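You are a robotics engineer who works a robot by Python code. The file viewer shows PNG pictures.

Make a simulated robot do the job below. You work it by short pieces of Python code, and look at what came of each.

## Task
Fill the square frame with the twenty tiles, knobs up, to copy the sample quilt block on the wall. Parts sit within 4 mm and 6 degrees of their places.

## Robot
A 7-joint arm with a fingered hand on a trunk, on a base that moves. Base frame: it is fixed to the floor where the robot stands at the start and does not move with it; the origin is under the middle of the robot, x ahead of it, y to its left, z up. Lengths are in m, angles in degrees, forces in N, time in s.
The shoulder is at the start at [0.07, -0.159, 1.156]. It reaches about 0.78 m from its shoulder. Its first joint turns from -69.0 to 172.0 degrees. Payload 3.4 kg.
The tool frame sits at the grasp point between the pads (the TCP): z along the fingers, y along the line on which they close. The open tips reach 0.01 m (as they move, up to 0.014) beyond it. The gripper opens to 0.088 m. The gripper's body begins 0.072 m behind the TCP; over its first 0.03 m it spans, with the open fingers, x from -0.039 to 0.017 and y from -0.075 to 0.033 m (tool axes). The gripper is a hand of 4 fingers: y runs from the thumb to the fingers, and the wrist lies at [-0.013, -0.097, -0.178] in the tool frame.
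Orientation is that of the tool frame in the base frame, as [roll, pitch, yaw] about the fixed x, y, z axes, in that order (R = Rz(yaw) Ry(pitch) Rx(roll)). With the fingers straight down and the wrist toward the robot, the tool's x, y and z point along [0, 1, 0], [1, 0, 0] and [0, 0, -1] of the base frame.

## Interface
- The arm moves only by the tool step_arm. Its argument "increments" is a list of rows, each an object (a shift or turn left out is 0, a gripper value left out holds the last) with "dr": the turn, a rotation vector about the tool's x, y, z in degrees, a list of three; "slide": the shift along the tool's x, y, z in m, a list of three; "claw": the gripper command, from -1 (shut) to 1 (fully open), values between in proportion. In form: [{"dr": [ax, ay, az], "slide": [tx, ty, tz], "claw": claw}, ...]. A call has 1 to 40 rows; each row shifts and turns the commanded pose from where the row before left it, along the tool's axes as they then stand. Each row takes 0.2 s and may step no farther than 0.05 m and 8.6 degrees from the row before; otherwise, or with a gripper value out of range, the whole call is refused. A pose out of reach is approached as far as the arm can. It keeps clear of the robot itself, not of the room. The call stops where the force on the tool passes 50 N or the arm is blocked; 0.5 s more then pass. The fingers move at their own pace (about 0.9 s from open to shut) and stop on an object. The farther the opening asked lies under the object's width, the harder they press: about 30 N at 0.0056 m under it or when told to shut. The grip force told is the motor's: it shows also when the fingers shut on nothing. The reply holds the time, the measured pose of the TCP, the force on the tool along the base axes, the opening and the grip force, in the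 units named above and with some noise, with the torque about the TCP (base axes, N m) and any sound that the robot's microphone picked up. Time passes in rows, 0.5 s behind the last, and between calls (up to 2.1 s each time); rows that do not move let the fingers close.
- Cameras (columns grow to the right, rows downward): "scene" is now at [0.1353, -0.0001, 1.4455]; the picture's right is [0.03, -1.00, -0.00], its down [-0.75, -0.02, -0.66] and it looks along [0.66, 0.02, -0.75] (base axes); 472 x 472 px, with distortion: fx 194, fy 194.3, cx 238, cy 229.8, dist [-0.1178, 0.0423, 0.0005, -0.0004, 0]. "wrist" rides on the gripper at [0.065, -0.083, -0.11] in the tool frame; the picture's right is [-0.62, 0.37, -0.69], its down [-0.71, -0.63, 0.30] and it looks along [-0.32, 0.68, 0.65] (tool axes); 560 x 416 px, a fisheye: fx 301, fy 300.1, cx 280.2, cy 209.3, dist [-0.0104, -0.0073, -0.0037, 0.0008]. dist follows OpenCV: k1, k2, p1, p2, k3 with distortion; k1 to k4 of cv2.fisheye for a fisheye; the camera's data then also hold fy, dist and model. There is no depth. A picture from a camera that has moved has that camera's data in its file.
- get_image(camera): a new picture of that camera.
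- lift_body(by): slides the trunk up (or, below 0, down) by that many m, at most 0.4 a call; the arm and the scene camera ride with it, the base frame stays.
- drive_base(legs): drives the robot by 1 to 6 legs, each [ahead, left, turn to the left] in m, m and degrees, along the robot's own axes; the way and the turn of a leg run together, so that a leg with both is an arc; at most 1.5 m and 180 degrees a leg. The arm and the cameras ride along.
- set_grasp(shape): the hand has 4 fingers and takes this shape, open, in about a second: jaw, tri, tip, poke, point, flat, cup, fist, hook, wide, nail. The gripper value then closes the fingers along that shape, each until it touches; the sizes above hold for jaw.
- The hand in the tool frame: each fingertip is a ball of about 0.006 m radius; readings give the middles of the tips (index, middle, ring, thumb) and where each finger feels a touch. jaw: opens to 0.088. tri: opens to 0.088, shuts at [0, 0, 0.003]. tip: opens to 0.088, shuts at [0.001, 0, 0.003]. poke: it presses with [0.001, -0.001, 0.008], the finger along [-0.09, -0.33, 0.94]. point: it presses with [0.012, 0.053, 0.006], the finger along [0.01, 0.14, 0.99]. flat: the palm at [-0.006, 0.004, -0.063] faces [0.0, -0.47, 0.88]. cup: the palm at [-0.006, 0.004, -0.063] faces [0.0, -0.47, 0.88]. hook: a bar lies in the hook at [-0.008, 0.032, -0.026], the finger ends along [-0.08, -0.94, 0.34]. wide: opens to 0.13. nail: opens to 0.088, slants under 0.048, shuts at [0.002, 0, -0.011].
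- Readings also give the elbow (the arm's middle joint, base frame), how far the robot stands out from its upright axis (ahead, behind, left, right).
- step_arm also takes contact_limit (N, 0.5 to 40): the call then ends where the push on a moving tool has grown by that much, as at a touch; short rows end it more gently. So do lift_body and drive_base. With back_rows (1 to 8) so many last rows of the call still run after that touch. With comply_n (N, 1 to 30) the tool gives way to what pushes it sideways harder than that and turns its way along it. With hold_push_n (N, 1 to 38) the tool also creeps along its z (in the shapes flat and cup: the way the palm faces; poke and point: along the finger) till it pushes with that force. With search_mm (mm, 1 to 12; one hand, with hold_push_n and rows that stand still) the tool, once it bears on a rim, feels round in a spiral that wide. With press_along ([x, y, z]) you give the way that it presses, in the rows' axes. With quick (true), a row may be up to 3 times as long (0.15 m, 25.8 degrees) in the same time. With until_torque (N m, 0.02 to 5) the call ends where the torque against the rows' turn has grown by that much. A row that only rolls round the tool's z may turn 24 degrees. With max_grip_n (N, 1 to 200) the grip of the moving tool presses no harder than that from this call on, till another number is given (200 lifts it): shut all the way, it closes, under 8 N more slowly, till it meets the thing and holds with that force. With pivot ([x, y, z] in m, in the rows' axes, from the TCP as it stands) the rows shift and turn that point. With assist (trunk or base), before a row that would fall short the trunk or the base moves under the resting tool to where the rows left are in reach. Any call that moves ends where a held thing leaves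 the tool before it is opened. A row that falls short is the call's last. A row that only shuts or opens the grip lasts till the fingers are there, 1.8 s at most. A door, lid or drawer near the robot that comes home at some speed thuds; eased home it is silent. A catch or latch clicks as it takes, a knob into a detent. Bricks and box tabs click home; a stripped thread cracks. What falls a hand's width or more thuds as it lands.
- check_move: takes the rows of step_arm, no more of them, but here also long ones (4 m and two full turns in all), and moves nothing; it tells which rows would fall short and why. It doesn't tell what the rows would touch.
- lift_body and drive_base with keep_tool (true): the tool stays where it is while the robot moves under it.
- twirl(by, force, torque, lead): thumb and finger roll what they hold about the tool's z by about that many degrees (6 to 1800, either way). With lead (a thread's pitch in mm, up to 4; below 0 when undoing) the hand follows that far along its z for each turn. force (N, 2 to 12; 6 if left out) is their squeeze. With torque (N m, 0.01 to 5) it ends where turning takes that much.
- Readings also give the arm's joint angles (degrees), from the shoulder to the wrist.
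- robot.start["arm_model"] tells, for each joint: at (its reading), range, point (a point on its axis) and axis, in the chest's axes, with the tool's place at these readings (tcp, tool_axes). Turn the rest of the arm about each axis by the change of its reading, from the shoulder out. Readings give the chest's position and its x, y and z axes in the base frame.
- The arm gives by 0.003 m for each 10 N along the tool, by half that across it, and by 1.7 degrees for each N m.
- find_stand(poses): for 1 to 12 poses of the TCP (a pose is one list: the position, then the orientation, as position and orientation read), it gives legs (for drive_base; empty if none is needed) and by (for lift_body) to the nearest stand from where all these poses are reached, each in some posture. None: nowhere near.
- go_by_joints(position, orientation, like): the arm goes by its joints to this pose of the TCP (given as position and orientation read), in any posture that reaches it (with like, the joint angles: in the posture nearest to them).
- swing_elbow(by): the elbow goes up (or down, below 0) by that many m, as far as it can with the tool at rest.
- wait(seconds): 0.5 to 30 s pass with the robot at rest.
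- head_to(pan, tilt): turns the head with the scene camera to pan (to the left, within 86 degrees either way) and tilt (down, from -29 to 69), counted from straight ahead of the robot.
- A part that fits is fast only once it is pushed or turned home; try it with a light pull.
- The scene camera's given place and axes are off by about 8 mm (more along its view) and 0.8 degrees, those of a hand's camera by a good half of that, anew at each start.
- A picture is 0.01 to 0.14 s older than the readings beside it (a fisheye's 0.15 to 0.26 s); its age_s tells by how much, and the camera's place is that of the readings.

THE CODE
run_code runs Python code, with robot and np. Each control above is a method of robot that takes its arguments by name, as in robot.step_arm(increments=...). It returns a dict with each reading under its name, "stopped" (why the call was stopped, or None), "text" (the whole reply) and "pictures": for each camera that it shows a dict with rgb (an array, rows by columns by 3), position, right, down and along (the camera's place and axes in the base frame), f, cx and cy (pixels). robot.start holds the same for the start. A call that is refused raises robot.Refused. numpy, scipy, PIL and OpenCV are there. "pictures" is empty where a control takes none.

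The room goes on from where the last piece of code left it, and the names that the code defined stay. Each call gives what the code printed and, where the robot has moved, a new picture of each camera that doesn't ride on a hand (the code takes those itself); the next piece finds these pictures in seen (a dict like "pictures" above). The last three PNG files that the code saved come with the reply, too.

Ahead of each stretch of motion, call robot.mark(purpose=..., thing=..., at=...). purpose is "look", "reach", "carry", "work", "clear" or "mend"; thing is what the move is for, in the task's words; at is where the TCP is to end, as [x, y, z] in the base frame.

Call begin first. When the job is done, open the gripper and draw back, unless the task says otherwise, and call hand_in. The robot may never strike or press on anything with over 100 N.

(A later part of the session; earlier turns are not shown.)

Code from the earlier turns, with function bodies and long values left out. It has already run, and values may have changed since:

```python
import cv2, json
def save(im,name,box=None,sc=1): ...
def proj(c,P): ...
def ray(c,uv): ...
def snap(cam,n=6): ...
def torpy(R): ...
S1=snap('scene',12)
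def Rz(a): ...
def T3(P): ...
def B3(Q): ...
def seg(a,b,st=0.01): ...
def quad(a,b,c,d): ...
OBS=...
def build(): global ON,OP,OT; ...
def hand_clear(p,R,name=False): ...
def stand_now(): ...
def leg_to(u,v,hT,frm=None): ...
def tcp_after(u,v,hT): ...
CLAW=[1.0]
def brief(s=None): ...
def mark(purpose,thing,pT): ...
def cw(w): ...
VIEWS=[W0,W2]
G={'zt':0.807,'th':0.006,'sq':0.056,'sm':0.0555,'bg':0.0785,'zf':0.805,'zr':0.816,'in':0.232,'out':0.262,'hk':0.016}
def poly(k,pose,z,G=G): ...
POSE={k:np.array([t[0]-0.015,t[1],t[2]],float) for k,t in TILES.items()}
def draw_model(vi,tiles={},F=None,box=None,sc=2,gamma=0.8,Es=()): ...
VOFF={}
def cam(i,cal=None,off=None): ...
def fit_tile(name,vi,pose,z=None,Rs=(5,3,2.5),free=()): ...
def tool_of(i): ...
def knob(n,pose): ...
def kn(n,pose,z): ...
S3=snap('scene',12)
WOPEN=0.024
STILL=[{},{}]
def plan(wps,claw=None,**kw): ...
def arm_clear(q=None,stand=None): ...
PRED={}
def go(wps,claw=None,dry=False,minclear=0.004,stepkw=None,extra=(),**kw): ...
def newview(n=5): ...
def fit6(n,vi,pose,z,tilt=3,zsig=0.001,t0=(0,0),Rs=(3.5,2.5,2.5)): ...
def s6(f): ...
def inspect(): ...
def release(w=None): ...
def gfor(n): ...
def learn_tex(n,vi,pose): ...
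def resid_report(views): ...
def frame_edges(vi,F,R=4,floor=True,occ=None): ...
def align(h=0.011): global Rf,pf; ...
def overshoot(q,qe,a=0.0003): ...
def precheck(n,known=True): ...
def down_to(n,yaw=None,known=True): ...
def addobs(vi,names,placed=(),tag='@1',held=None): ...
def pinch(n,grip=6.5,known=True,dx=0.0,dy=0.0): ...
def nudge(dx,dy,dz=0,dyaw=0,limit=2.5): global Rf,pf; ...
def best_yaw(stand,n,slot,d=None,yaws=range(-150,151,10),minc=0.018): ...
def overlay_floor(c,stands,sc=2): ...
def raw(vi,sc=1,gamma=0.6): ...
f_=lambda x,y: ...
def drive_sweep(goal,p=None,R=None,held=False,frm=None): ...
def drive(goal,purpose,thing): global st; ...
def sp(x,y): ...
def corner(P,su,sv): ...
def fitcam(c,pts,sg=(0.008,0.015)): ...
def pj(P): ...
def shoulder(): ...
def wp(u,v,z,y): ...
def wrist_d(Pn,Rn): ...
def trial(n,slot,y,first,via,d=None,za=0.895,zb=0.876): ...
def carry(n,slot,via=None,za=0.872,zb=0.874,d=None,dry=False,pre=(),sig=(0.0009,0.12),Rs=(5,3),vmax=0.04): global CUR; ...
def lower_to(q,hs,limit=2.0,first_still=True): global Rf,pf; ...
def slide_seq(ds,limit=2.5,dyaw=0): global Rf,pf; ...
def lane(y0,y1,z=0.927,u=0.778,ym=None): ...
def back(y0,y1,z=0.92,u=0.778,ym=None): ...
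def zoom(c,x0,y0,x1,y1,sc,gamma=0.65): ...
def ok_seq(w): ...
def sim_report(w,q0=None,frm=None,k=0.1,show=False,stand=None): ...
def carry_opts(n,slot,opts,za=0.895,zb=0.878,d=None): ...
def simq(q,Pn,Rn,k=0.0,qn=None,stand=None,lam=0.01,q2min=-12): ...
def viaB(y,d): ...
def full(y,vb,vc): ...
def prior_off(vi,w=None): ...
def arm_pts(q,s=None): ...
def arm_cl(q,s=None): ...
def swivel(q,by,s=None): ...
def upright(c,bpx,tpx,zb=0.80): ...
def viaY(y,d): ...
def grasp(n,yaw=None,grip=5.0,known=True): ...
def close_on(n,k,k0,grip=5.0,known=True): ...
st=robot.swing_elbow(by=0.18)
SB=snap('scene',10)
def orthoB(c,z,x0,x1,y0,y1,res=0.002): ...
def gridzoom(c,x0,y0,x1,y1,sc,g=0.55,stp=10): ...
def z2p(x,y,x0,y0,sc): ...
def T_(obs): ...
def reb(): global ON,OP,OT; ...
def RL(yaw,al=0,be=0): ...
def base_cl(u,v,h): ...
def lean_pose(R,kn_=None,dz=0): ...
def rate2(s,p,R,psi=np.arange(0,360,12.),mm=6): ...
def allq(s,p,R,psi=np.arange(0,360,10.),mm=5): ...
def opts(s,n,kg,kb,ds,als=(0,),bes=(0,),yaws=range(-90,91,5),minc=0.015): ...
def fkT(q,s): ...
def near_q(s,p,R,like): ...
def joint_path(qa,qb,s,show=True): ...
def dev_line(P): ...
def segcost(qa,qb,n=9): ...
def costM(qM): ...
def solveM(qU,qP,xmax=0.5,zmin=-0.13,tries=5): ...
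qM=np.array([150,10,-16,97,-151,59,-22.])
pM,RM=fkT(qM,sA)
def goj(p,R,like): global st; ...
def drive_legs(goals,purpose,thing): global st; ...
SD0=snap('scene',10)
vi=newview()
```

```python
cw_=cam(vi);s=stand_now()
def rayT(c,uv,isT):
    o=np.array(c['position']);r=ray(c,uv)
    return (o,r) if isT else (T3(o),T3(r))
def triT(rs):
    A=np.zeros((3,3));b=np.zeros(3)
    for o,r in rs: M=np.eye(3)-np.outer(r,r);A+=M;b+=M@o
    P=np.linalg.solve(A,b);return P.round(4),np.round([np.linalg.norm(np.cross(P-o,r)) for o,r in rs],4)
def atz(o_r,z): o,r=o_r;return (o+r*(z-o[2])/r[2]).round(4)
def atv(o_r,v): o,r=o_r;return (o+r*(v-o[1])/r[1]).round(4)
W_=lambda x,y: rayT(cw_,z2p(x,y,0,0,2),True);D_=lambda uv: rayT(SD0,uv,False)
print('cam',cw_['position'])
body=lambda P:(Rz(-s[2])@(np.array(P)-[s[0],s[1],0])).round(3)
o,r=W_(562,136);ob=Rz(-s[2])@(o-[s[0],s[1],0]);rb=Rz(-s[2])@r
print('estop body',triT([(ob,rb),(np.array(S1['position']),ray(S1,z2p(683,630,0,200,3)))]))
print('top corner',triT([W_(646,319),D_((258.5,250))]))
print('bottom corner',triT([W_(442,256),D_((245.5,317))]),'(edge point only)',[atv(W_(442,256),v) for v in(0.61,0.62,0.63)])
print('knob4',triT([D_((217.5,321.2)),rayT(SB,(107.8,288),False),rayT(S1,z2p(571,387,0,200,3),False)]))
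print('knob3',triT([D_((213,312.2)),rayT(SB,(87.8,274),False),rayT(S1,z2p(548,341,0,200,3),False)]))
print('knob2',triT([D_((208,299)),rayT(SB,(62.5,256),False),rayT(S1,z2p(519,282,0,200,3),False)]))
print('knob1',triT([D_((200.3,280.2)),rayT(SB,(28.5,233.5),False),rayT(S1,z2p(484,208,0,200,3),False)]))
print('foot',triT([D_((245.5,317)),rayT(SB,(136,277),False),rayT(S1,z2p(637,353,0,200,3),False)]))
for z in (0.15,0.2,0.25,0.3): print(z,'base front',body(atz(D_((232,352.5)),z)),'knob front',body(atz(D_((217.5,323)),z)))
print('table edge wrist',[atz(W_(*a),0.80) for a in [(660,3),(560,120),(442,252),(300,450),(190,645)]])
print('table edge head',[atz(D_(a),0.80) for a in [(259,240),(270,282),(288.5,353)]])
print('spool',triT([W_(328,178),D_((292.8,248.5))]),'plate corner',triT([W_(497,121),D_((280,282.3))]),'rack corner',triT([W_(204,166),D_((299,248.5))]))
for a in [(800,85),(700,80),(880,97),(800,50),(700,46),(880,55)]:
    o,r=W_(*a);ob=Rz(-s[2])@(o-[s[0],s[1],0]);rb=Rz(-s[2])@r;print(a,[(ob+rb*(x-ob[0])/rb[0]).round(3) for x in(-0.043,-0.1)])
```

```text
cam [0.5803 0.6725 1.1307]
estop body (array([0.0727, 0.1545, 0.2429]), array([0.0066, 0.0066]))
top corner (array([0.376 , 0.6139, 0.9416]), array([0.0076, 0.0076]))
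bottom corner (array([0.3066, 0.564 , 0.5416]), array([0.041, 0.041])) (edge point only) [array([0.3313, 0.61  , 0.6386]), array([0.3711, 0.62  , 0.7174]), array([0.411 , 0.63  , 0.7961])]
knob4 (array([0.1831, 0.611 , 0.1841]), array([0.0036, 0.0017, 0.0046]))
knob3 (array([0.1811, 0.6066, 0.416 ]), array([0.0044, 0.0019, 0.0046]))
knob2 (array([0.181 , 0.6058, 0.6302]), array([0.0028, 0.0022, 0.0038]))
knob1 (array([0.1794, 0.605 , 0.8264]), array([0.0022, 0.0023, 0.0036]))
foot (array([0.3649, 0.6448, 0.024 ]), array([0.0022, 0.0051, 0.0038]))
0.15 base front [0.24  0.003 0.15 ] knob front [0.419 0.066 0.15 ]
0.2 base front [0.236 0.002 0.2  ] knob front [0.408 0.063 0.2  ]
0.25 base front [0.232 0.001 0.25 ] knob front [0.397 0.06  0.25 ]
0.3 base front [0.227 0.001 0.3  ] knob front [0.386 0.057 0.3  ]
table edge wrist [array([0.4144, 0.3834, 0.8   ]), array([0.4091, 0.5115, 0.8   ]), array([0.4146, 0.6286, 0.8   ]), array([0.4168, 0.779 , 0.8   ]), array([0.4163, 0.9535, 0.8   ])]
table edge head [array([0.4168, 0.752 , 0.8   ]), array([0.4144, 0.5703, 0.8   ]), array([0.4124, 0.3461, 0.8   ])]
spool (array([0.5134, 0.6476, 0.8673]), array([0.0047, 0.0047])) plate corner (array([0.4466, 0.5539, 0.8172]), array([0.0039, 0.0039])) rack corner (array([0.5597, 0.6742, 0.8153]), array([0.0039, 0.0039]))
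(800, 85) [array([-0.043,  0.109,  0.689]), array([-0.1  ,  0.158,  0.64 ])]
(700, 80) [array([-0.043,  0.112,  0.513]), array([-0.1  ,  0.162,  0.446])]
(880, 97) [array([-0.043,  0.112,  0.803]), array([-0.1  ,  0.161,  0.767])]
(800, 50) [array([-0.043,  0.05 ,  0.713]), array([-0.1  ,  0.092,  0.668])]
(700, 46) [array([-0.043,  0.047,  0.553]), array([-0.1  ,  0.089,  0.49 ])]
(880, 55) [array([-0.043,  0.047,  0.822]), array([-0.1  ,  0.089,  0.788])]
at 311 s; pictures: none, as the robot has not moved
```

```python
print('tile tip',atz(D_((360.7,206.3)),0.808),'hyp',atz(D_((373.5,222.5)),0.808),'leg',atz(D_((373,211.3)),0.808))
print('disc',atz(D_((346.2,223.5)),0.812),'rod feet',atz(D_((345.8,247.5)),0.833),atz(D_((358.3,245.2)),0.833),'rod1 tip',atz(D_((374,213)),1.03),'board foot',atz(D_((359.5,233.5)),0.80))
print('white cone',triT([D_((329.2,226.8)),rayT(S3,z2p(214,803,0,170,6),False),rayT(SB,z2p(378,383,60,100,6),False)]))
drive_legs([(0.277,0.342,89.5)],'reach','cream tile')
SD1=snap('scene',10);save(gridzoom(SD1,180,240,320,390,7,0.45,10),'a.png');vi=newview();save(zoom(VIEWS[vi],0,0,560,416,2,0.7),'c.png')
```

```text
tile tip [0.9482 0.8567 0.808 ] hyp [0.9514 0.7528 0.808 ] leg [0.9919 0.8167 0.808 ]
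disc [0.8143 0.7653 0.812 ] rod feet [0.7325 0.6391 0.833 ] [0.7891 0.6399 0.833 ] rod1 tip [0.7344 0.6361 1.03  ] board foot [0.8566 0.7118 0.8   ]
white cone (array([0.7184, 0.7427, 0.8287]), array([0.0066, 0.0106, 0.0047]))
t 312.3 p [0.5079 0.8444 1.0331] yaw -121.38 z [-0.193  0.646 -0.739] F [0.7, -0.1, -0.2] w 0.0236 g 0.0 q [149.7, 7.8, -17.5, 97.4, -148.1, 59.8, -23.7]  
None [ 0.278  0.341 89.555  1.156] [0.529, 0.254, 0.252, 0.373] []
at 312 s; pictures: scene, a.png, c.png
```

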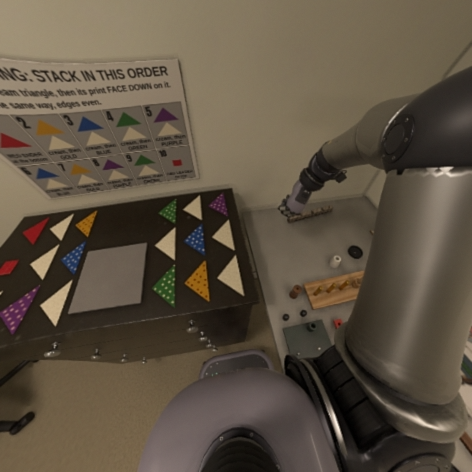

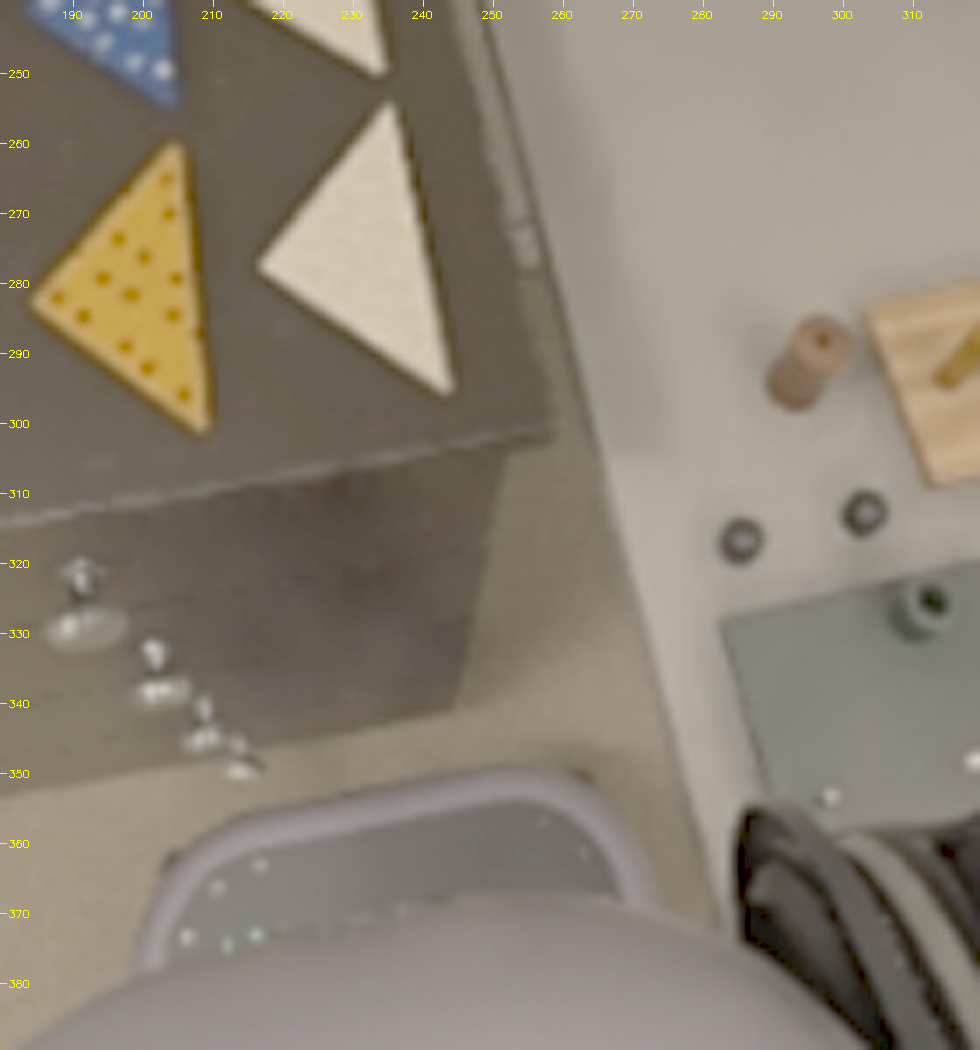

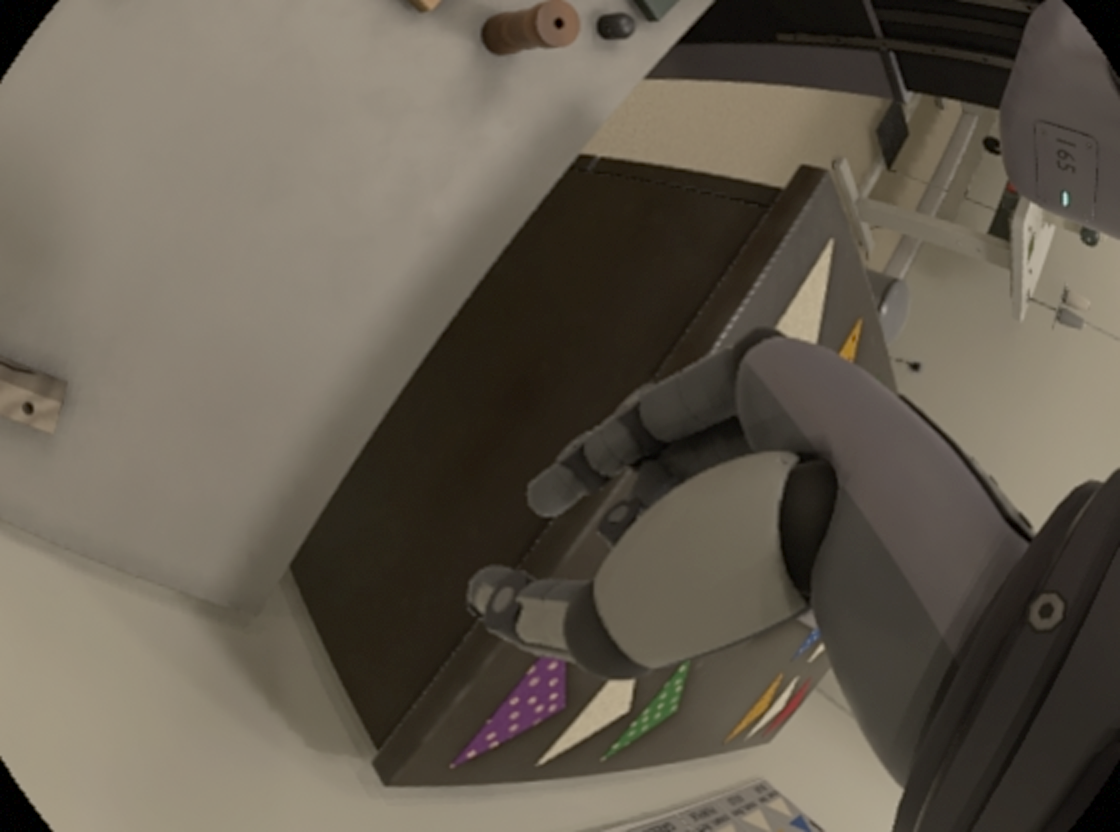

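```python
s=stand_now();POSE['cream3']=np.array([0.968,0.788,0.]);KN=np.r_[knob('cream3',POSE['cream3']),G['zt']+0.010]
def vcam(p,R):
    c=dict(cam(vi));pt,Rt=tool_of(vi);M=R@Rt.T
    c['position']=p+M@(np.array(c['position'])-pt)
    for k in('right','down','along'): c[k]=M@np.array(c[k])
    return c
RA=RL(-45,30,3)
ims=[]
for P1 in [(0.84,0.84,0.99),(0.80,0.82,0.98),(0.86,0.80,0.97),(0.76,0.84,1.0)]:
    c=vcam(np.array(P1),RA);im=VIEWS[vi]['rgb'].copy();im[np.asarray(VIEWS[vi]['mask'])==0]//=1
    for P,col in [(poly('bg',POSE['cream3'],G['zt']),(255,0,0)),(OBS['rodsL'],(0,255,0)),(seg(np.array([0.858,0.70,0.8]),np.array([1.0,0.695,1.065])),(0,0,255))]:
        for x,y in proj(c,P): cv2.circle(im,(int(np.clip(x,-9,999)),int(np.clip(y,-9,999))),2,col,-1)
    ims.append(im)
save(np.vstack([np.hstack(ims[:2]),np.hstack(ims[2:])]),'a.png')
for z in (1.0,1.03,1.06):
    sl=(*s[:3],z)
    for yw,al,be in [(-45,30,3),(-40,25,3),(-35,20,3),(-50,30,3),(-45,25,0),(-40,20,5)]:
        g=lean_pose(RL(yw,al,be));c=[a for a in allq(sl,*g,psi=np.arange(0,360,5.)) if a[0][5]>0 and a[2]>0.025]
        print(z,yw,al,be,hand_clear(*g,True),c and (round(c[0][4],3),round(max(a[2] for a in c),3),[round(min(a[0][2] for a in c)),round(max(a[0][2] for a in c))]))
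```

```text
Traceback (most recent call last):
  File "code230", line 10, in <module>
    c=vcam(np.array(P1),RA);im=VIEWS[vi]['rgb'].copy();im[np.asarray(VIEWS[vi]['mask'])==0]//=1
                                                                     ~~~~~~~~~^^^^^^^^
KeyError: 'mask'
at 312 s; pictures: none, as the robot has not moved
```

```python
ims=[]
for P1 in [(0.84,0.84,0.99),(0.80,0.82,0.98),(0.86,0.80,0.97),(0.76,0.84,1.0)]:
    c=vcam(np.array(P1),RA);im=VIEWS[vi]['rgb'].copy()
    for P,col in [(poly('bg',POSE['cream3'],G['zt']),(255,0,0)),(OBS['rodsL'],(0,255,0)),(seg(np.array([0.858,0.70,0.8]),np.array([1.0,0.695,1.065])),(0,0,255))]:
        for x,y in proj(c,P): cv2.circle(im,(int(np.clip(x,-9,999)),int(np.clip(y,-9,999))),2,col,-1)
    ims.append(im)
save(np.vstack([np.hstack(ims[:2]),np.hstack(ims[2:])]),'a.png')
for z in (1.0,1.03,1.06):
    sl=(*s[:3],z)
    for yw,al,be in [(-45,30,3),(-40,25,3),(-35,20,3),(-50,30,3),(-45,25,0),(-40,20,5)]:
        g=lean_pose(RL(yw,al,be));c=[a for a in allq(sl,*g,psi=np.arange(0,360,5.)) if a[0][5]>0 and a[2]>0.025]
        print(z,yw,al,be,hand_clear(*g,True),c and (round(c[0][4],3),round(max(a[2] for a in c),3),[round(min(a[0][2] for a in c)),round(max(a[0][2] for a in c))]))
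```

```text
1.0 -45 30 3 (np.float64(0.038), np.str_('boardL'), 16) (np.float64(0.548), np.float64(0.053), [-97, -37])
1.0 -40 25 3 (np.float64(0.042), np.str_('boardL'), 16) (np.float64(0.552), np.float64(0.045), [-102, -64])
1.0 -35 20 3 (np.float64(0.037), np.str_('wall'), 3) (np.float64(0.558), np.float64(0.037), [-105, -63])
1.0 -50 30 3 (np.float64(0.039), np.str_('boardL'), 16) (np.float64(0.557), np.float64(0.052), [-98, -32])
1.0 -45 25 0 (np.float64(0.042), np.str_('boardL'), 16) (np.float64(0.561), np.float64(0.038), [-108, -65])
1.0 -40 20 5 (np.float64(0.042), np.str_('wall'), 3) (np.float64(0.566), np.float64(0.037), [-110, -66])
1.03 -45 30 3 (np.float64(0.038), np.str_('boardL'), 16) (np.float64(0.551), np.float64(0.051), [-105, -36])
1.03 -40 25 3 (np.float64(0.042), np.str_('boardL'), 16) (np.float64(0.555), np.float64(0.043), [-109, -64])
1.03 -35 20 3 (np.float64(0.037), np.str_('wall'), 3) (np.float64(0.56), np.float64(0.034), [-113, -63])
1.03 -50 30 3 (np.float64(0.039), np.str_('boardL'), 16) (np.float64(0.56), np.float64(0.049), [-111, -31])
1.03 -45 25 0 (np.float64(0.042), np.str_('boardL'), 16) (np.float64(0.563), np.float64(0.035), [-120, -61])
1.03 -40 20 5 (np.float64(0.042), np.str_('wall'), 3) (np.float64(0.568), np.float64(0.033), [-119, -66])
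1.06 -45 30 3 (np.float64(0.038), np.str_('boardL'), 16) (np.float64(0.555), np.float64(0.047), [-117, -35])
1.06 -40 25 3 (np.float64(0.042), np.str_('boardL'), 16) (np.float64(0.559), np.float64(0.039), [-117, -63])
1.06 -35 20 3 (np.float64(0.037), np.str_('wall'), 3) (np.float64(0.564), np.float64(0.03), [-106, -58])
1.06 -50 30 3 (np.float64(0.039), np.str_('boardL'), 16) (np.float64(0.565), np.float64(0.043), [-131, -29])
1.06 -45 25 0 (np.float64(0.042), np.str_('boardL'), 16) (np.float64(0.567), np.float64(0.029), [-104, -60])
1.06 -40 20 5 (np.float64(0.042), np.str_('wall'), 3) []
at 312 s; pictures: a.png
```

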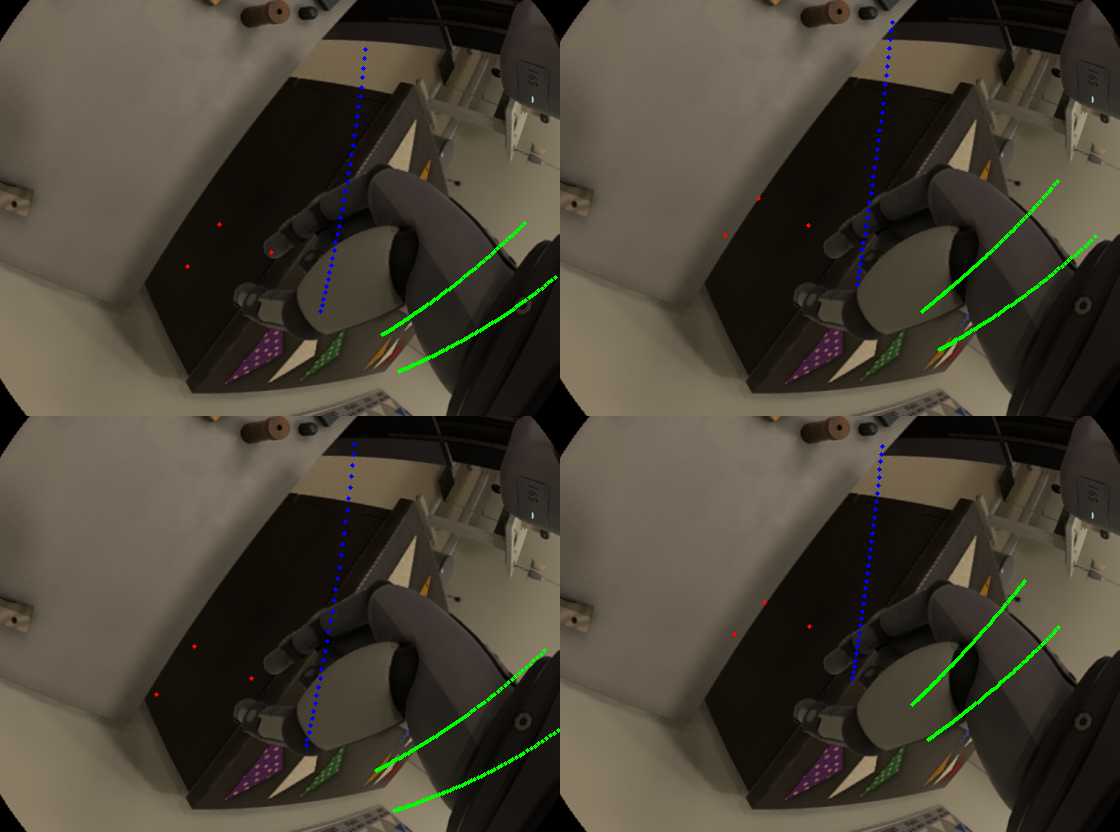

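```python
cw_=cam(vi)
for a in [(1002,110),(1010,190),(1060,5)]:
    o,r=W_(*a);ob=Rz(-s[2])@(o-[s[0],s[1],0]);rb=Rz(-s[2])@r;print(a,[(ob+rb*(x-ob[0])/rb[0]).round(3) for x in(0.0,0.05,0.1)])
RA=RL(-45,30,2);dz_=1.02-s[3];sl=(*s[:3],1.02);P1=np.array([0.815,0.82,0.98]);g=lean_pose(RA);h=lean_pose(RA,dz=0.03)
for like in [(110,-5,-70,65,-155,55,-78),(104,-8,-85,65,-140,55,-80)]:
    c=near_q(s,P1-[0,0,dz_],RA,like);qP=c[0];print(qP.round(),c[1].round(2),np.round(segcost(np.array(st['joint angles']),qP)[:3],3))
    o=joint_path(np.array(st['joint angles']),qP,s,False);print(min(a[1] for a in o),min(a[2] for a in o),'after lowering',round(arm_cl(qP,sl),3),hand_clear(P1,RA,True),arm_pts(qP,sl)[3].round(3))
    for k in (0,0.03,0.1):
        rows,Pn,Rn=plan([(h[0]+[-0.015,0.012,0.025],RA),h,g],frm=(P1,RA));Q=simq(qP,Pn,Rn,k,stand=sl)
        print('  k',k,Q[-1].round(),[float(round(arm_cl(q,sl),3)) for q in Q[::2]],min(hand_clear(p,R) for p,R in zip(Pn,Rn)).round(3))
```

```text
(1002, 110) [array([0.   , 0.06 , 0.977]), array([0.05 , 0.018, 0.993]), array([ 0.1  , -0.023,  1.009])]
(1010, 190) [array([-0.   ,  0.172,  0.977]), array([0.05 , 0.119, 0.993]), array([0.1  , 0.065, 1.009])]
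(1060, 5) [array([ 0.   , -0.076,  1.051]), array([ 0.05 , -0.103,  1.059]), array([ 0.1  , -0.131,  1.067])]
[ 116.   -8.  -74.   76. -155.   51.  -83.] [0.42 0.67 1.27] [0.025 0.068 0.359]
0.11 0.21 after lowering 0.1 (np.float64(0.116), np.str_('boardL'), 9) [0.424 0.666 1.135]
  k 0 [  94.   24.  -67.   45. -151.   41.  -79.] [0.1, 0.1, 0.082, 0.048, 0.047] 0.031
  k 0.03 [  92.   24.  -72.   45. -143.   43.  -82.] [0.099, 0.097, 0.083, 0.049, 0.048] 0.031
  k 0.1 [  88.   23.  -79.   45. -131.   45.  -86.] [0.097, 0.092, 0.084, 0.051, 0.05] 0.031
[ 108.  -10.  -84.   76. -141.   55.  -91.] [0.42 0.68 1.24] [0.033 0.08  0.376]
0.1 0.2 after lowering 0.081 (np.float64(0.116), np.str_('boardL'), 9) [0.418 0.677 1.105]
  k 0 [  89.   23.  -76.   45. -136.   44.  -85.] [0.081, 0.083, 0.084, 0.051, 0.049] 0.031
  k 0.03 [  87.   23.  -80.   45. -131.   45.  -86.] [0.08, 0.081, 0.084, 0.051, 0.05] 0.031
  k 0.1 [  84.   22.  -86.   45. -122.   48.  -89.] [0.079, 0.078, 0.085, 0.052, 0.05] 0.031
at 312 s; pictures: none, as the robot has not moved
```

```python
c=near_q(s,P1-[0,0,dz_],RA,(112,-9,-79,76,-148,53,-87));qP=c[0];print(qP.round(),WOPEN,CLAW,cw(WOPEN))
mark('reach','cream tile',g[0]);goj(P1-[0,0,dz_],RA,qP)
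sl=(*stand_now()[:3],1.02);print(arm_cl(st['joint angles'],sl))
assert arm_cl(st['joint angles'],sl)>0.06 and not st['stopped']
st=robot.lift_body(by=float(1.02-stand_now()[3]));PRED.clear();brief();print(st['stopped'],arm_clear(),np.round(stand_now(),3))
vi=newview();save(zoom(VIEWS[vi],0,0,560,416,2,0.7),'a.png')
```

```text
[ 112.   -9.  -79.   76. -148.   53.  -87.] 0.024 [-0.537037037037037] -0.4444444444444444
t 315.1 p [0.8154 0.8197 1.1155] yaw -44.99 z [ 0.375  0.326 -0.868] F [0.4, -0.9, -0.3] w 0.0236 g 0.0 q [111.8, -9.6, -79.5, 75.7, -147.2, 53.7, -87.7]  
None ('elbow', array([0.419, 0.671, 1.255]), 'fore 0.254 rodsL', 'upper 0.219')
0.09101544210730864
t 317.3 p [0.8151 0.8193 0.9823] yaw -44.94 z [ 0.375  0.329 -0.867] F [-0.6, 0.8, -0.1] w 0.0236 g 0.1 q [111.7, -9.8, -79.7, 75.9, -146.8, 53.6, -87.9]  
None ('elbow', array([0.418, 0.671, 1.121]), 'fore 0.132 dresser', 'upper 0.097') [ 0.278  0.34  89.544  1.021]
at 317 s; pictures: scene, a.png
```

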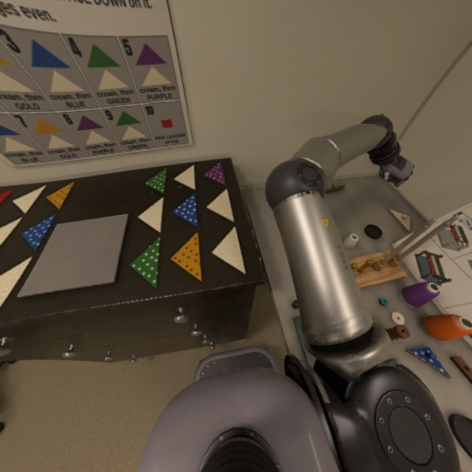

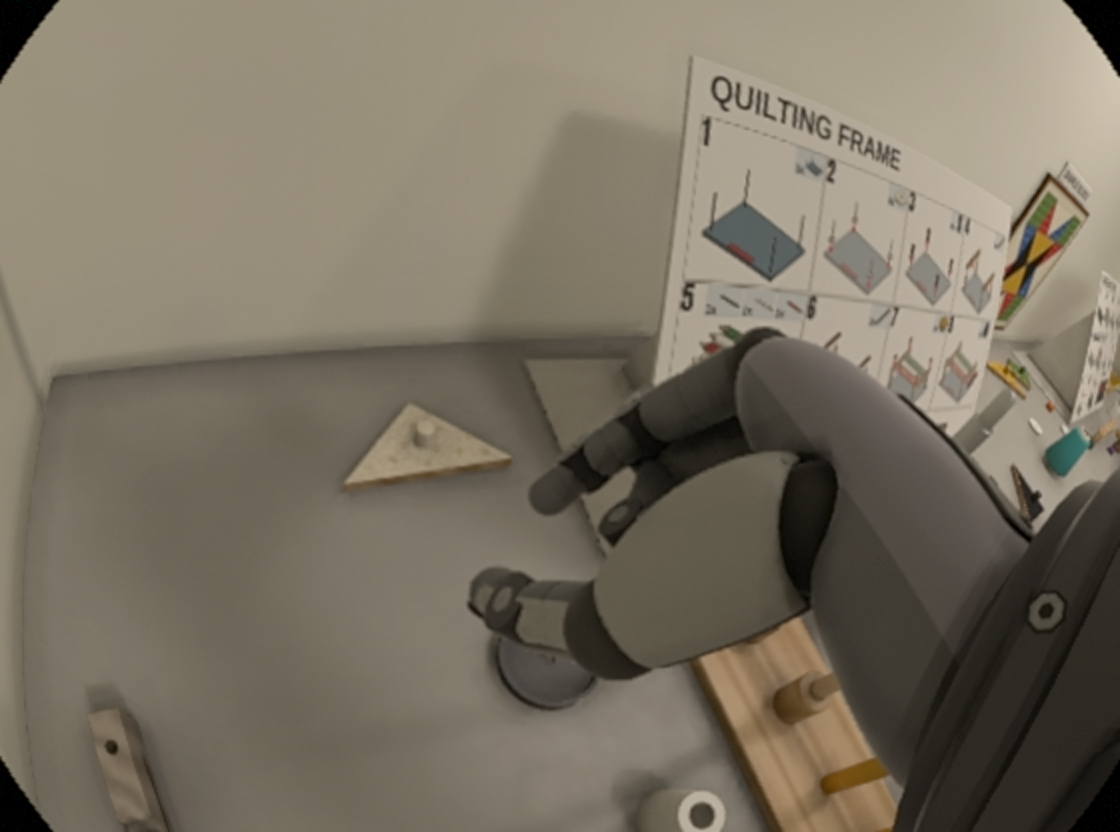

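```python
cw_=cam(vi);SD2=snap('scene',10)
C=np.array([atz(W_(*a),G['zt']) for a in [(342,486),(409,403),(514,459)]]);print(C,C.mean(0),np.linalg.norm(C-np.roll(C,1,0),axis=1),np.degrees(np.arctan2(*(C[0]-C[2])[[1,0]]))-90)
POSE['cream3']=np.r_[C.mean(0)[:2],np.degrees(np.arctan2(*(C[0]-C[2])[[1,0]]))-90]
f=fit_tile('cream3',vi,POSE['cream3'],Rs=(4,3,2.5));fs=fit_tile('cream3',vi,f['pose'],Rs=(3,),free=('s',));print(f['pose'],f['inl'],f['n'],f['sides'],fs['size']/gfor('cream3')['bg']);POSE['cream3']=f['pose']
save(draw_model(vi,{'a':poly('bg',f['pose'],G['zt'],gfor('cream3')),**kn('cream3',f['pose'],G['zt'])},None,(150,170,300,270),6,0.7),'a.png')
save(gridzoom(SD2,340,150,472,310,7,0.7,10),'b.png');save(gridzoom(VIEWS[vi],370,160,560,416,4,0.7,10),'c.png')
print('wall',[atz(W_(*a),0.80) for a in [(200,362),(400,345),(600,337)]],'board base',atz(W_(523,360),0.803),atz(W_(605,555),0.803))
```

```text
[[0.9517 0.8388 0.8081]
 [1.0103 0.7835 0.8081]
 [0.9546 0.7266 0.8081]] [0.9722 0.783  0.8081] [0.1122 0.0806 0.0796] 1.4805773149375057
[0.9733 0.7827 1.3625] 20 20 3 1.014538105771613
wall [array([1.0743, 0.9255, 0.8   ]), array([1.075, 0.775, 0.8  ]), array([1.0729, 0.6008, 0.8   ])] board base [1.0477 0.6842 0.803 ] [0.877  0.6919 0.803 ]
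at 317 s; pictures: a.png, b.png, c.png
```

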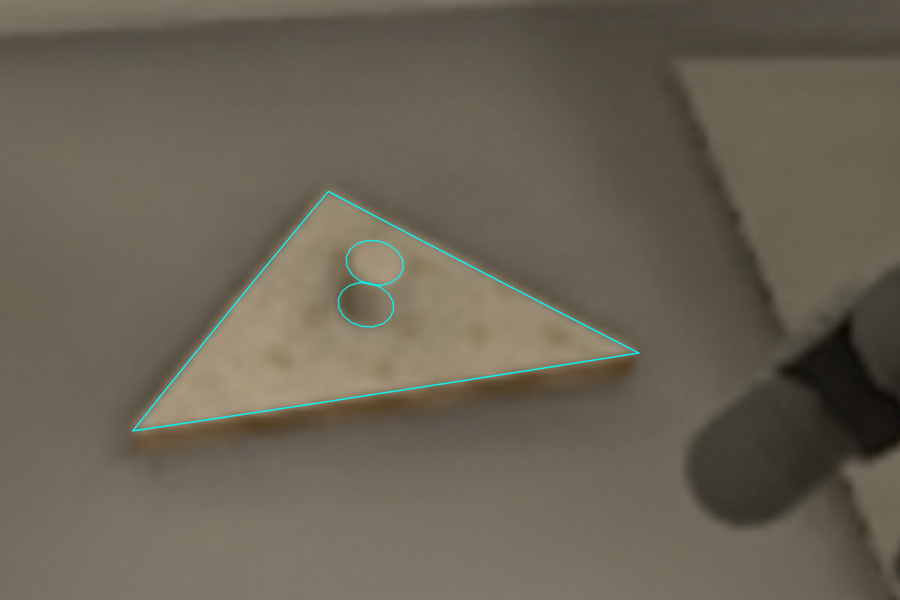

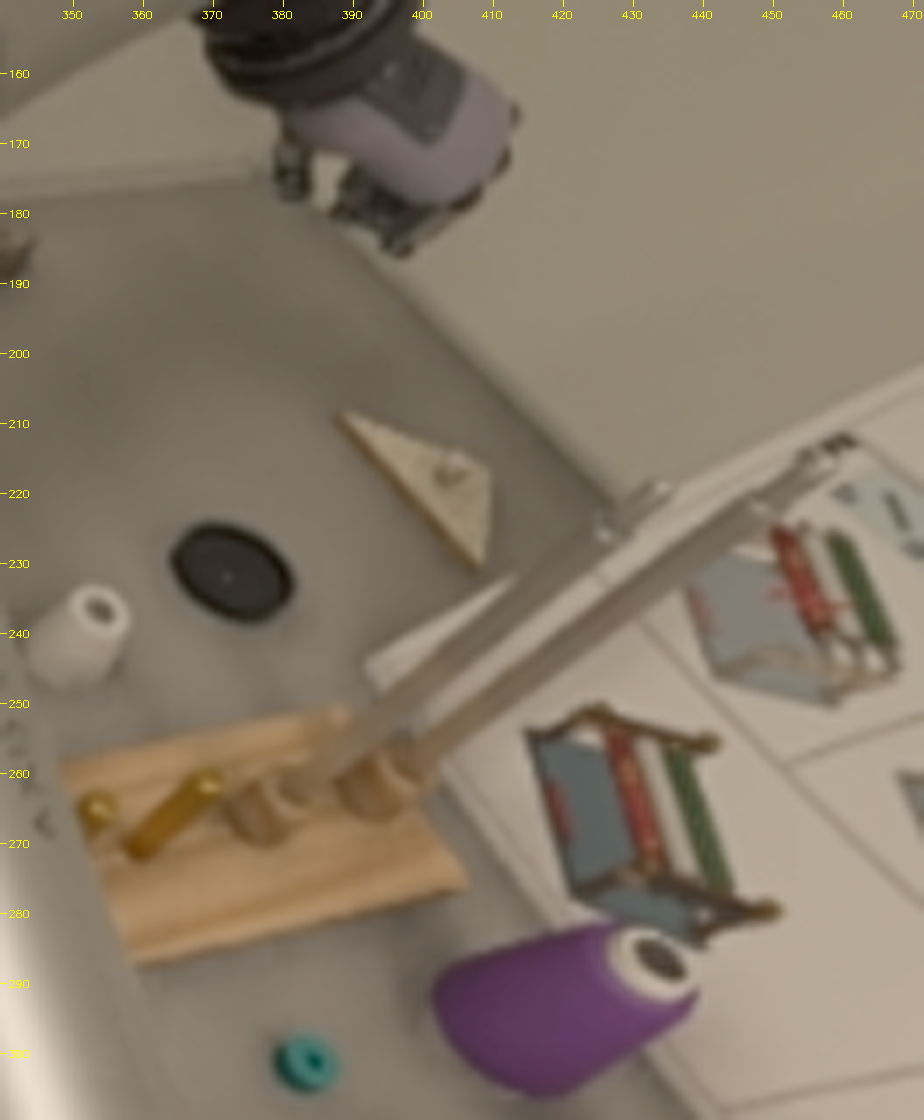

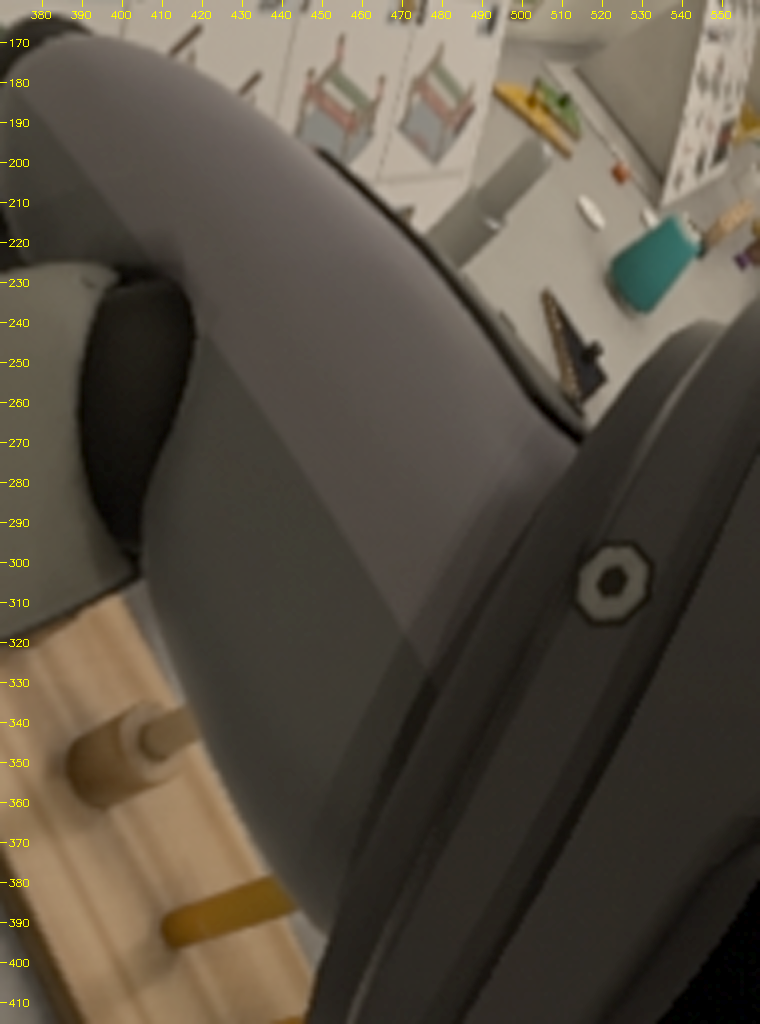

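```python
D_=lambda uv: rayT(SD2,uv,False);Wp=lambda uv: rayT(cw_,uv,True)
print('rod2 tip',triT([Wp((504.5,195.5)),D_((458.5,214.5))]),'rod1 collar',triT([Wp((407.5,345.5)),D_((380.5,262.5))]),'rod1 foot',atz(Wp((395,352)),0.816))
print('rod1 tip',atz(D_((435.5,218.5)),1.033),'rod2 tip',atz(D_((458.5,214.5)),1.033),'tile by head',atz(D_((387.5,208)),0.808),atz(D_((408.5,231)),0.808))
print('board TL',triT([W_(691,57),rayT(S3,z2p(149,125,0,170,6),False)]))
OBS['boardL2']=quad(np.array([0.862,0.694,0.80]),np.array([0.862,0.27,0.80]),np.array([1.0,0.27,1.068]),np.array([1.0,0.694,1.068]));build()
KN=np.r_[knob('cream3',POSE['cream3']),G['zt']+0.010];sl=stand_now();g=lean_pose(RA);h=lean_pose(RA,dz=0.026)
print(hand_clear(*g,True),wrist_d([g[0]],[g[1]]))
w=[(h[0]+[-0.02,0.015,0.03],RA),h]
for k in (0,0.03,0.1):
    rows,Pn,Rn=plan(w+[g]);Q=simq(st['joint angles'],Pn,Rn,k,stand=sl)
    print('  k',k,Q[-1].round(),[float(round(arm_cl(q,sl),3)) for q in Q[::2]],min(hand_clear(p,R) for p,R in zip(Pn,Rn)).round(3),wrist_d(Pn,Rn).max().round(3))
print(robot.check_move(increments=rows)['text'])
```

```text
rod2 tip (array([0.7972, 0.6384, 1.0334]), array([0.0024, 0.0024])) rod1 collar (array([0.7381, 0.6364, 0.845 ]), array([0.0055, 0.0055])) rod1 foot [0.7415 0.6271 0.816 ]
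rod1 tip [0.7361 0.6368 1.033 ] rod2 tip [0.7931 0.6378 1.033 ] tile by head [0.9467 0.8546 0.808 ] [0.9494 0.741  0.808 ]
board TL (array([1.0074, 0.6826, 1.0623]), array([0.0004, 0.0004]))
(np.float64(0.025), np.str_('boardL2'), 16) [0.5511]
  k 0 [  91.   25.  -72.   45. -142.   43.  -83.] [0.091, 0.091, 0.093, 0.054, 0.042] 0.021 0.551
  k 0.03 [  89.   24.  -77.   45. -135.   44.  -85.] [0.09, 0.089, 0.093, 0.054, 0.043] 0.021 0.551
  k 0.1 [  84.   23.  -84.   45. -123.   47.  -89.] [0.088, 0.084, 0.09, 0.055, 0.044] 0.021 0.551
every row is in reach
fingertips at the last pose, as now bent (base frame): [[0.784, 0.981, 0.818], [0.753, 0.968, 0.851], [0.742, 0.956, 0.85], [0.756, 0.998, 0.817]]
at 317 s; pictures: scene
```

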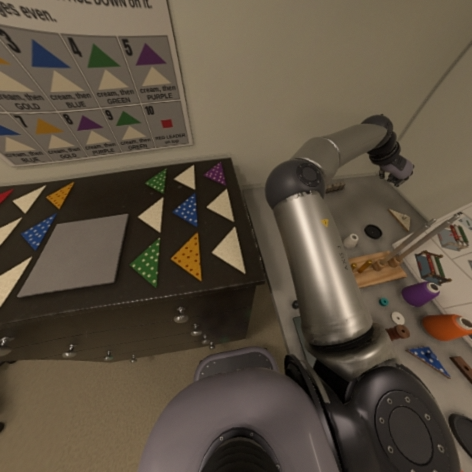

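```python
BOX=np.array([[x,y,z] for x in(-0.039,0.017) for y in(-0.075,-0.02,0.033) for z in(-0.072,-0.087,-0.102)]+[[-0.039,0.05,-0.05],[0.02,0.055,-0.04]])
for yw,al,be in [(-45,30,2),(-42,26,2),(-45,26,3),(-40,24,3),(-45,24,5),(-40,22,5),(-50,30,3),(-48,27,5),(-36,22,3)]:
    R=RL(yw,al,be);g=lean_pose(R);h=lean_pose(R,dz=0.026);w=[(h[0]+[-0.015,0.02,0.03],R),h,g];rows,Pn,Rn=plan(w);Q=simq(st['joint angles'],Pn,Rn,0.03,stand=sl)
    print(yw,al,be,Q[-1].round(),'arm %.3f hand %.3f box %.3f wrist %.3f'%(min(arm_cl(q,sl) for q in Q),min(hand_clear(p,R) for p,R in zip(Pn,Rn)),min(OT.query(p+BOX@R.T)[0].min() for p,R in zip(Pn,Rn)),wrist_d(Pn,Rn).max()))
```

```text
-45 30 2 [  89.   24.  -77.   45. -135.   44.  -85.] arm 0.043 hand 0.022 box 0.018 wrist 0.551
-42 26 2 [  90.   27.  -76.   41. -136.   47.  -90.] arm 0.036 hand 0.025 box 0.020 wrist 0.556
-45 26 3 [  88.   28.  -78.   37. -137.   51.  -84.] arm 0.037 hand 0.027 box 0.021 wrist 0.561
-40 24 3 [  90.   27.  -75.   39. -137.   47.  -92.] arm 0.034 hand 0.027 box 0.023 wrist 0.558
-45 24 5 [  87.   30.  -79.   31. -139.   55.  -82.] arm 0.033 hand 0.030 box 0.022 wrist 0.567
-40 22 5 [  88.   29.  -77.   35. -139.   51.  -90.] arm 0.034 hand 0.030 box 0.026 wrist 0.563
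-50 30 3 [  86.   26.  -80.   37. -137.   51.  -76.] arm 0.043 hand 0.025 box 0.016 wrist 0.560
-48 27 5 [  86.   28.  -80.   33. -138.   54.  -78.] arm 0.039 hand 0.029 box 0.018 wrist 0.565
-36 22 3 [  91.   28.  -74.   40. -137.   46.  -98.] arm 0.031 hand 0.028 box 0.025 wrist 0.557
at 317 s; pictures: none, as the robot has not moved
```

```python
RA=RL(-42,26,2);g=lean_pose(RA);hv=(g[0]+[-0.014,0.02,0.048],RA)
mark('reach','cream tile',g[0]);go([(np.array([0.90,0.822,0.935]),RA),hv],claw=cw(WOPEN),vmax=0.03,extra=STILL,minclear=0.02)
print(arm_clear());vi=newview();SD3=snap('scene',6)
n='cream3';f=fit_tile(n,vi,POSE[n],Rs=(5,3,2.5));fs=fit_tile(n,vi,f['pose'],Rs=(3,),free=('s',));print(f['pose'],f['inl'],f['n'],f['sides'],fs['size']/gfor(n)['bg'])
save(draw_model(vi,{'a':poly('bg',f['pose'],G['zt'],gfor(n)),**kn(n,f['pose'],G['zt'])},None,None,2,0.7),'a.png');save(gridzoom(SD3,290,130,472,330,5,0.7,10),'b.png')
```

```text
t 319.9 p [0.9632 0.802  0.8681] yaw -42.11 z [ 0.317  0.303 -0.899] F [0.5, -0.7, 1.1] w 0.0251 g 0.1 q [96.1, 24.0, -77.5, 40.7, -140.3, 51.6, -89.1]  
    {'mean force': [0.26, 0.11, -0.03], "joints allow a turn about the tool's z of": [10.0, -60.0]}
('elbow', array([0.578, 0.65 , 1.04 ]), 'fore 0.052 rodsL', 'upper 0.108')
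[0.974  0.7827 1.6378] 20 22 3 1.0117575767716738
at 320 s; pictures: scene, a.png, b.png
```

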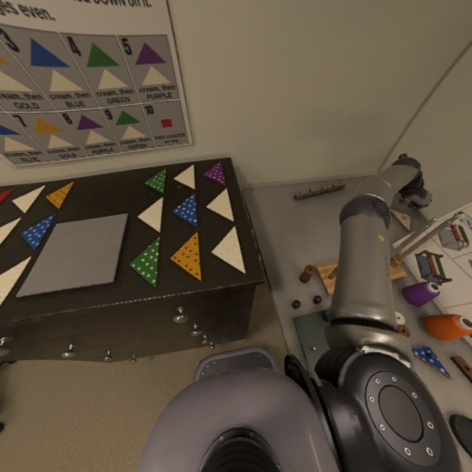

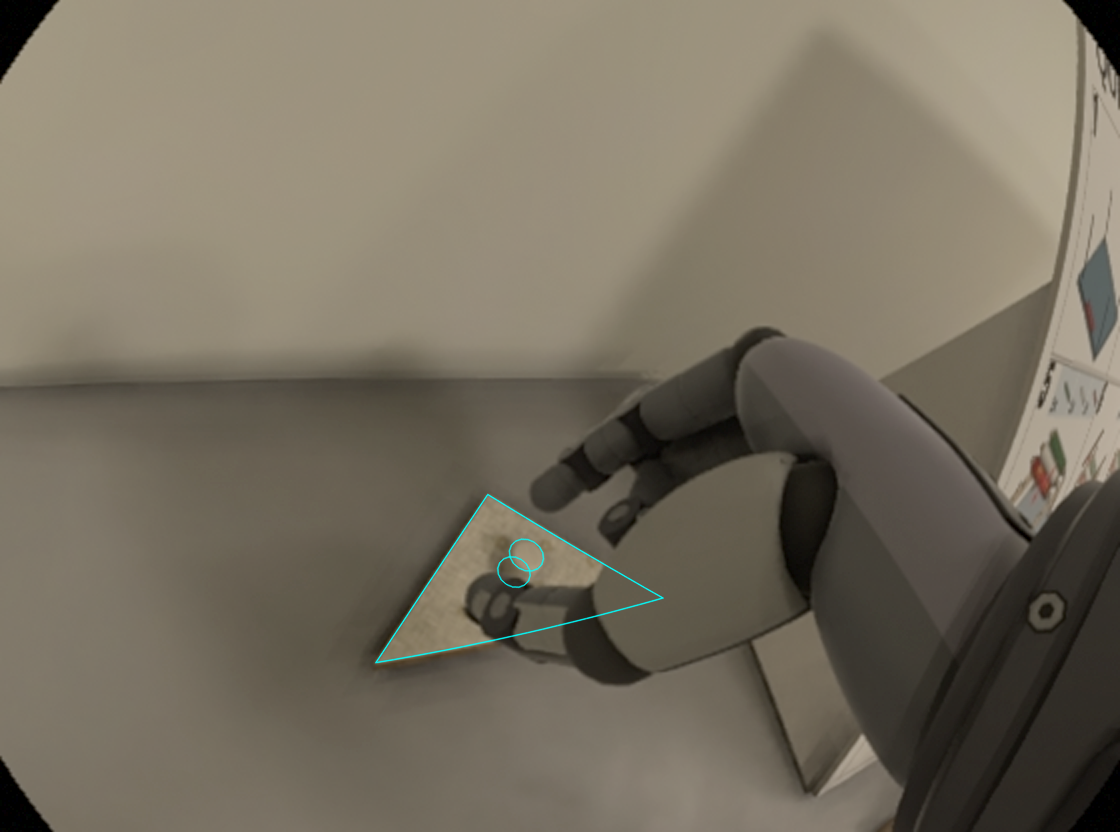

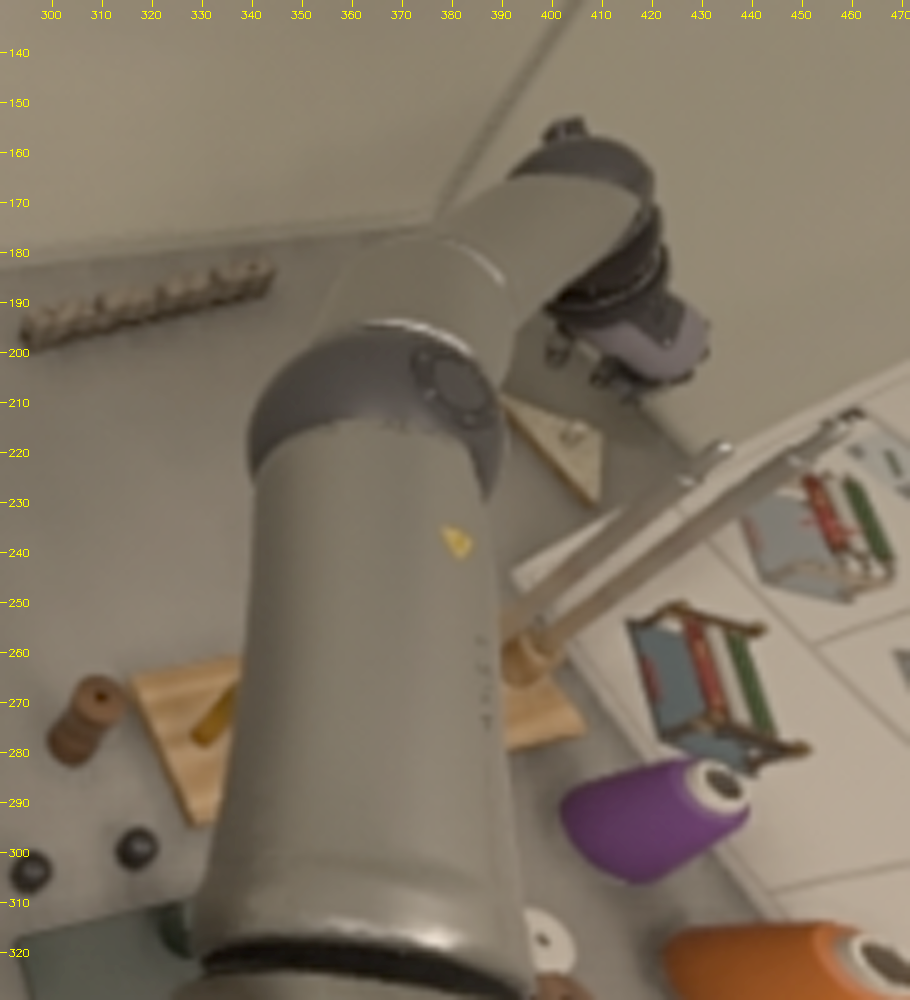

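```python
POSE[n]=f['pose']
for z in (-0.002,0,0.002,0.004):
    out=[]
    for v_ in (vi-1,vi):
        ff=fit6(n,v_,POSE[n],G['zt']+z,tilt=0.01,zsig=0.00002);out.append(ff['x'][:3])
    print(z,((out[0]-out[1])*[1000,1000,1]).round(2),out[1])
for v_ in (vi-1,vi): print(s6(fit6(n,v_,POSE[n],G['zt'],tilt=0.01,zsig=0.003)),s6(fit6(n,v_,POSE[n],G['zt'],tilt=2,zsig=0.003)))
print(VOFF[vi],VOFF[vi-1])
save(np.hstack([draw_model(vi,{'a':poly('bg',POSE[n],G['zt'],gfor(n)),**kn(n,POSE[n],G['zt'])},None,(175,235,315,345),5,0.7),zoom(VIEWS[vi],175,235,315,345,5,0.7)]),'a.png')
```

```text
-0.002 [-0.37  0.43 -0.15] [0.9751 0.7818 1.5614]
0 [-0.65 -0.05 -0.37] [0.9739 0.7827 1.7041]
0.002 [-1.1  -0.29 -0.15] [0.9729 0.7835 1.45  ]
0.004 [-1.59 -0.46  0.14] [0.9719 0.7842 1.1687]
dz 3.5 tilt [-0. -0.] sd [1.2 0.  0. ] edges 20/20 flowers 0 rms 0.00 dz 1.5 tilt [-0.3 -1.1] sd [2.  1.2 0.8] edges 20/20 flowers 0 rms 0.00
dz 2.1 tilt [-0. -0.] sd [0.5 0.  0. ] edges 22/22 flowers 0 rms 0.00 dz 1.4 tilt [-0.5 -0.4] sd [1.8 1.3 1.2] edges 22/22 flowers 0 rms 0.00
[-0.001  -0.0007  0.      0.0003 -0.0001  0.0001] [ 0.0002 -0.      0.     -0.0011 -0.0002 -0.0002]
at 320 s; pictures: a.png
```

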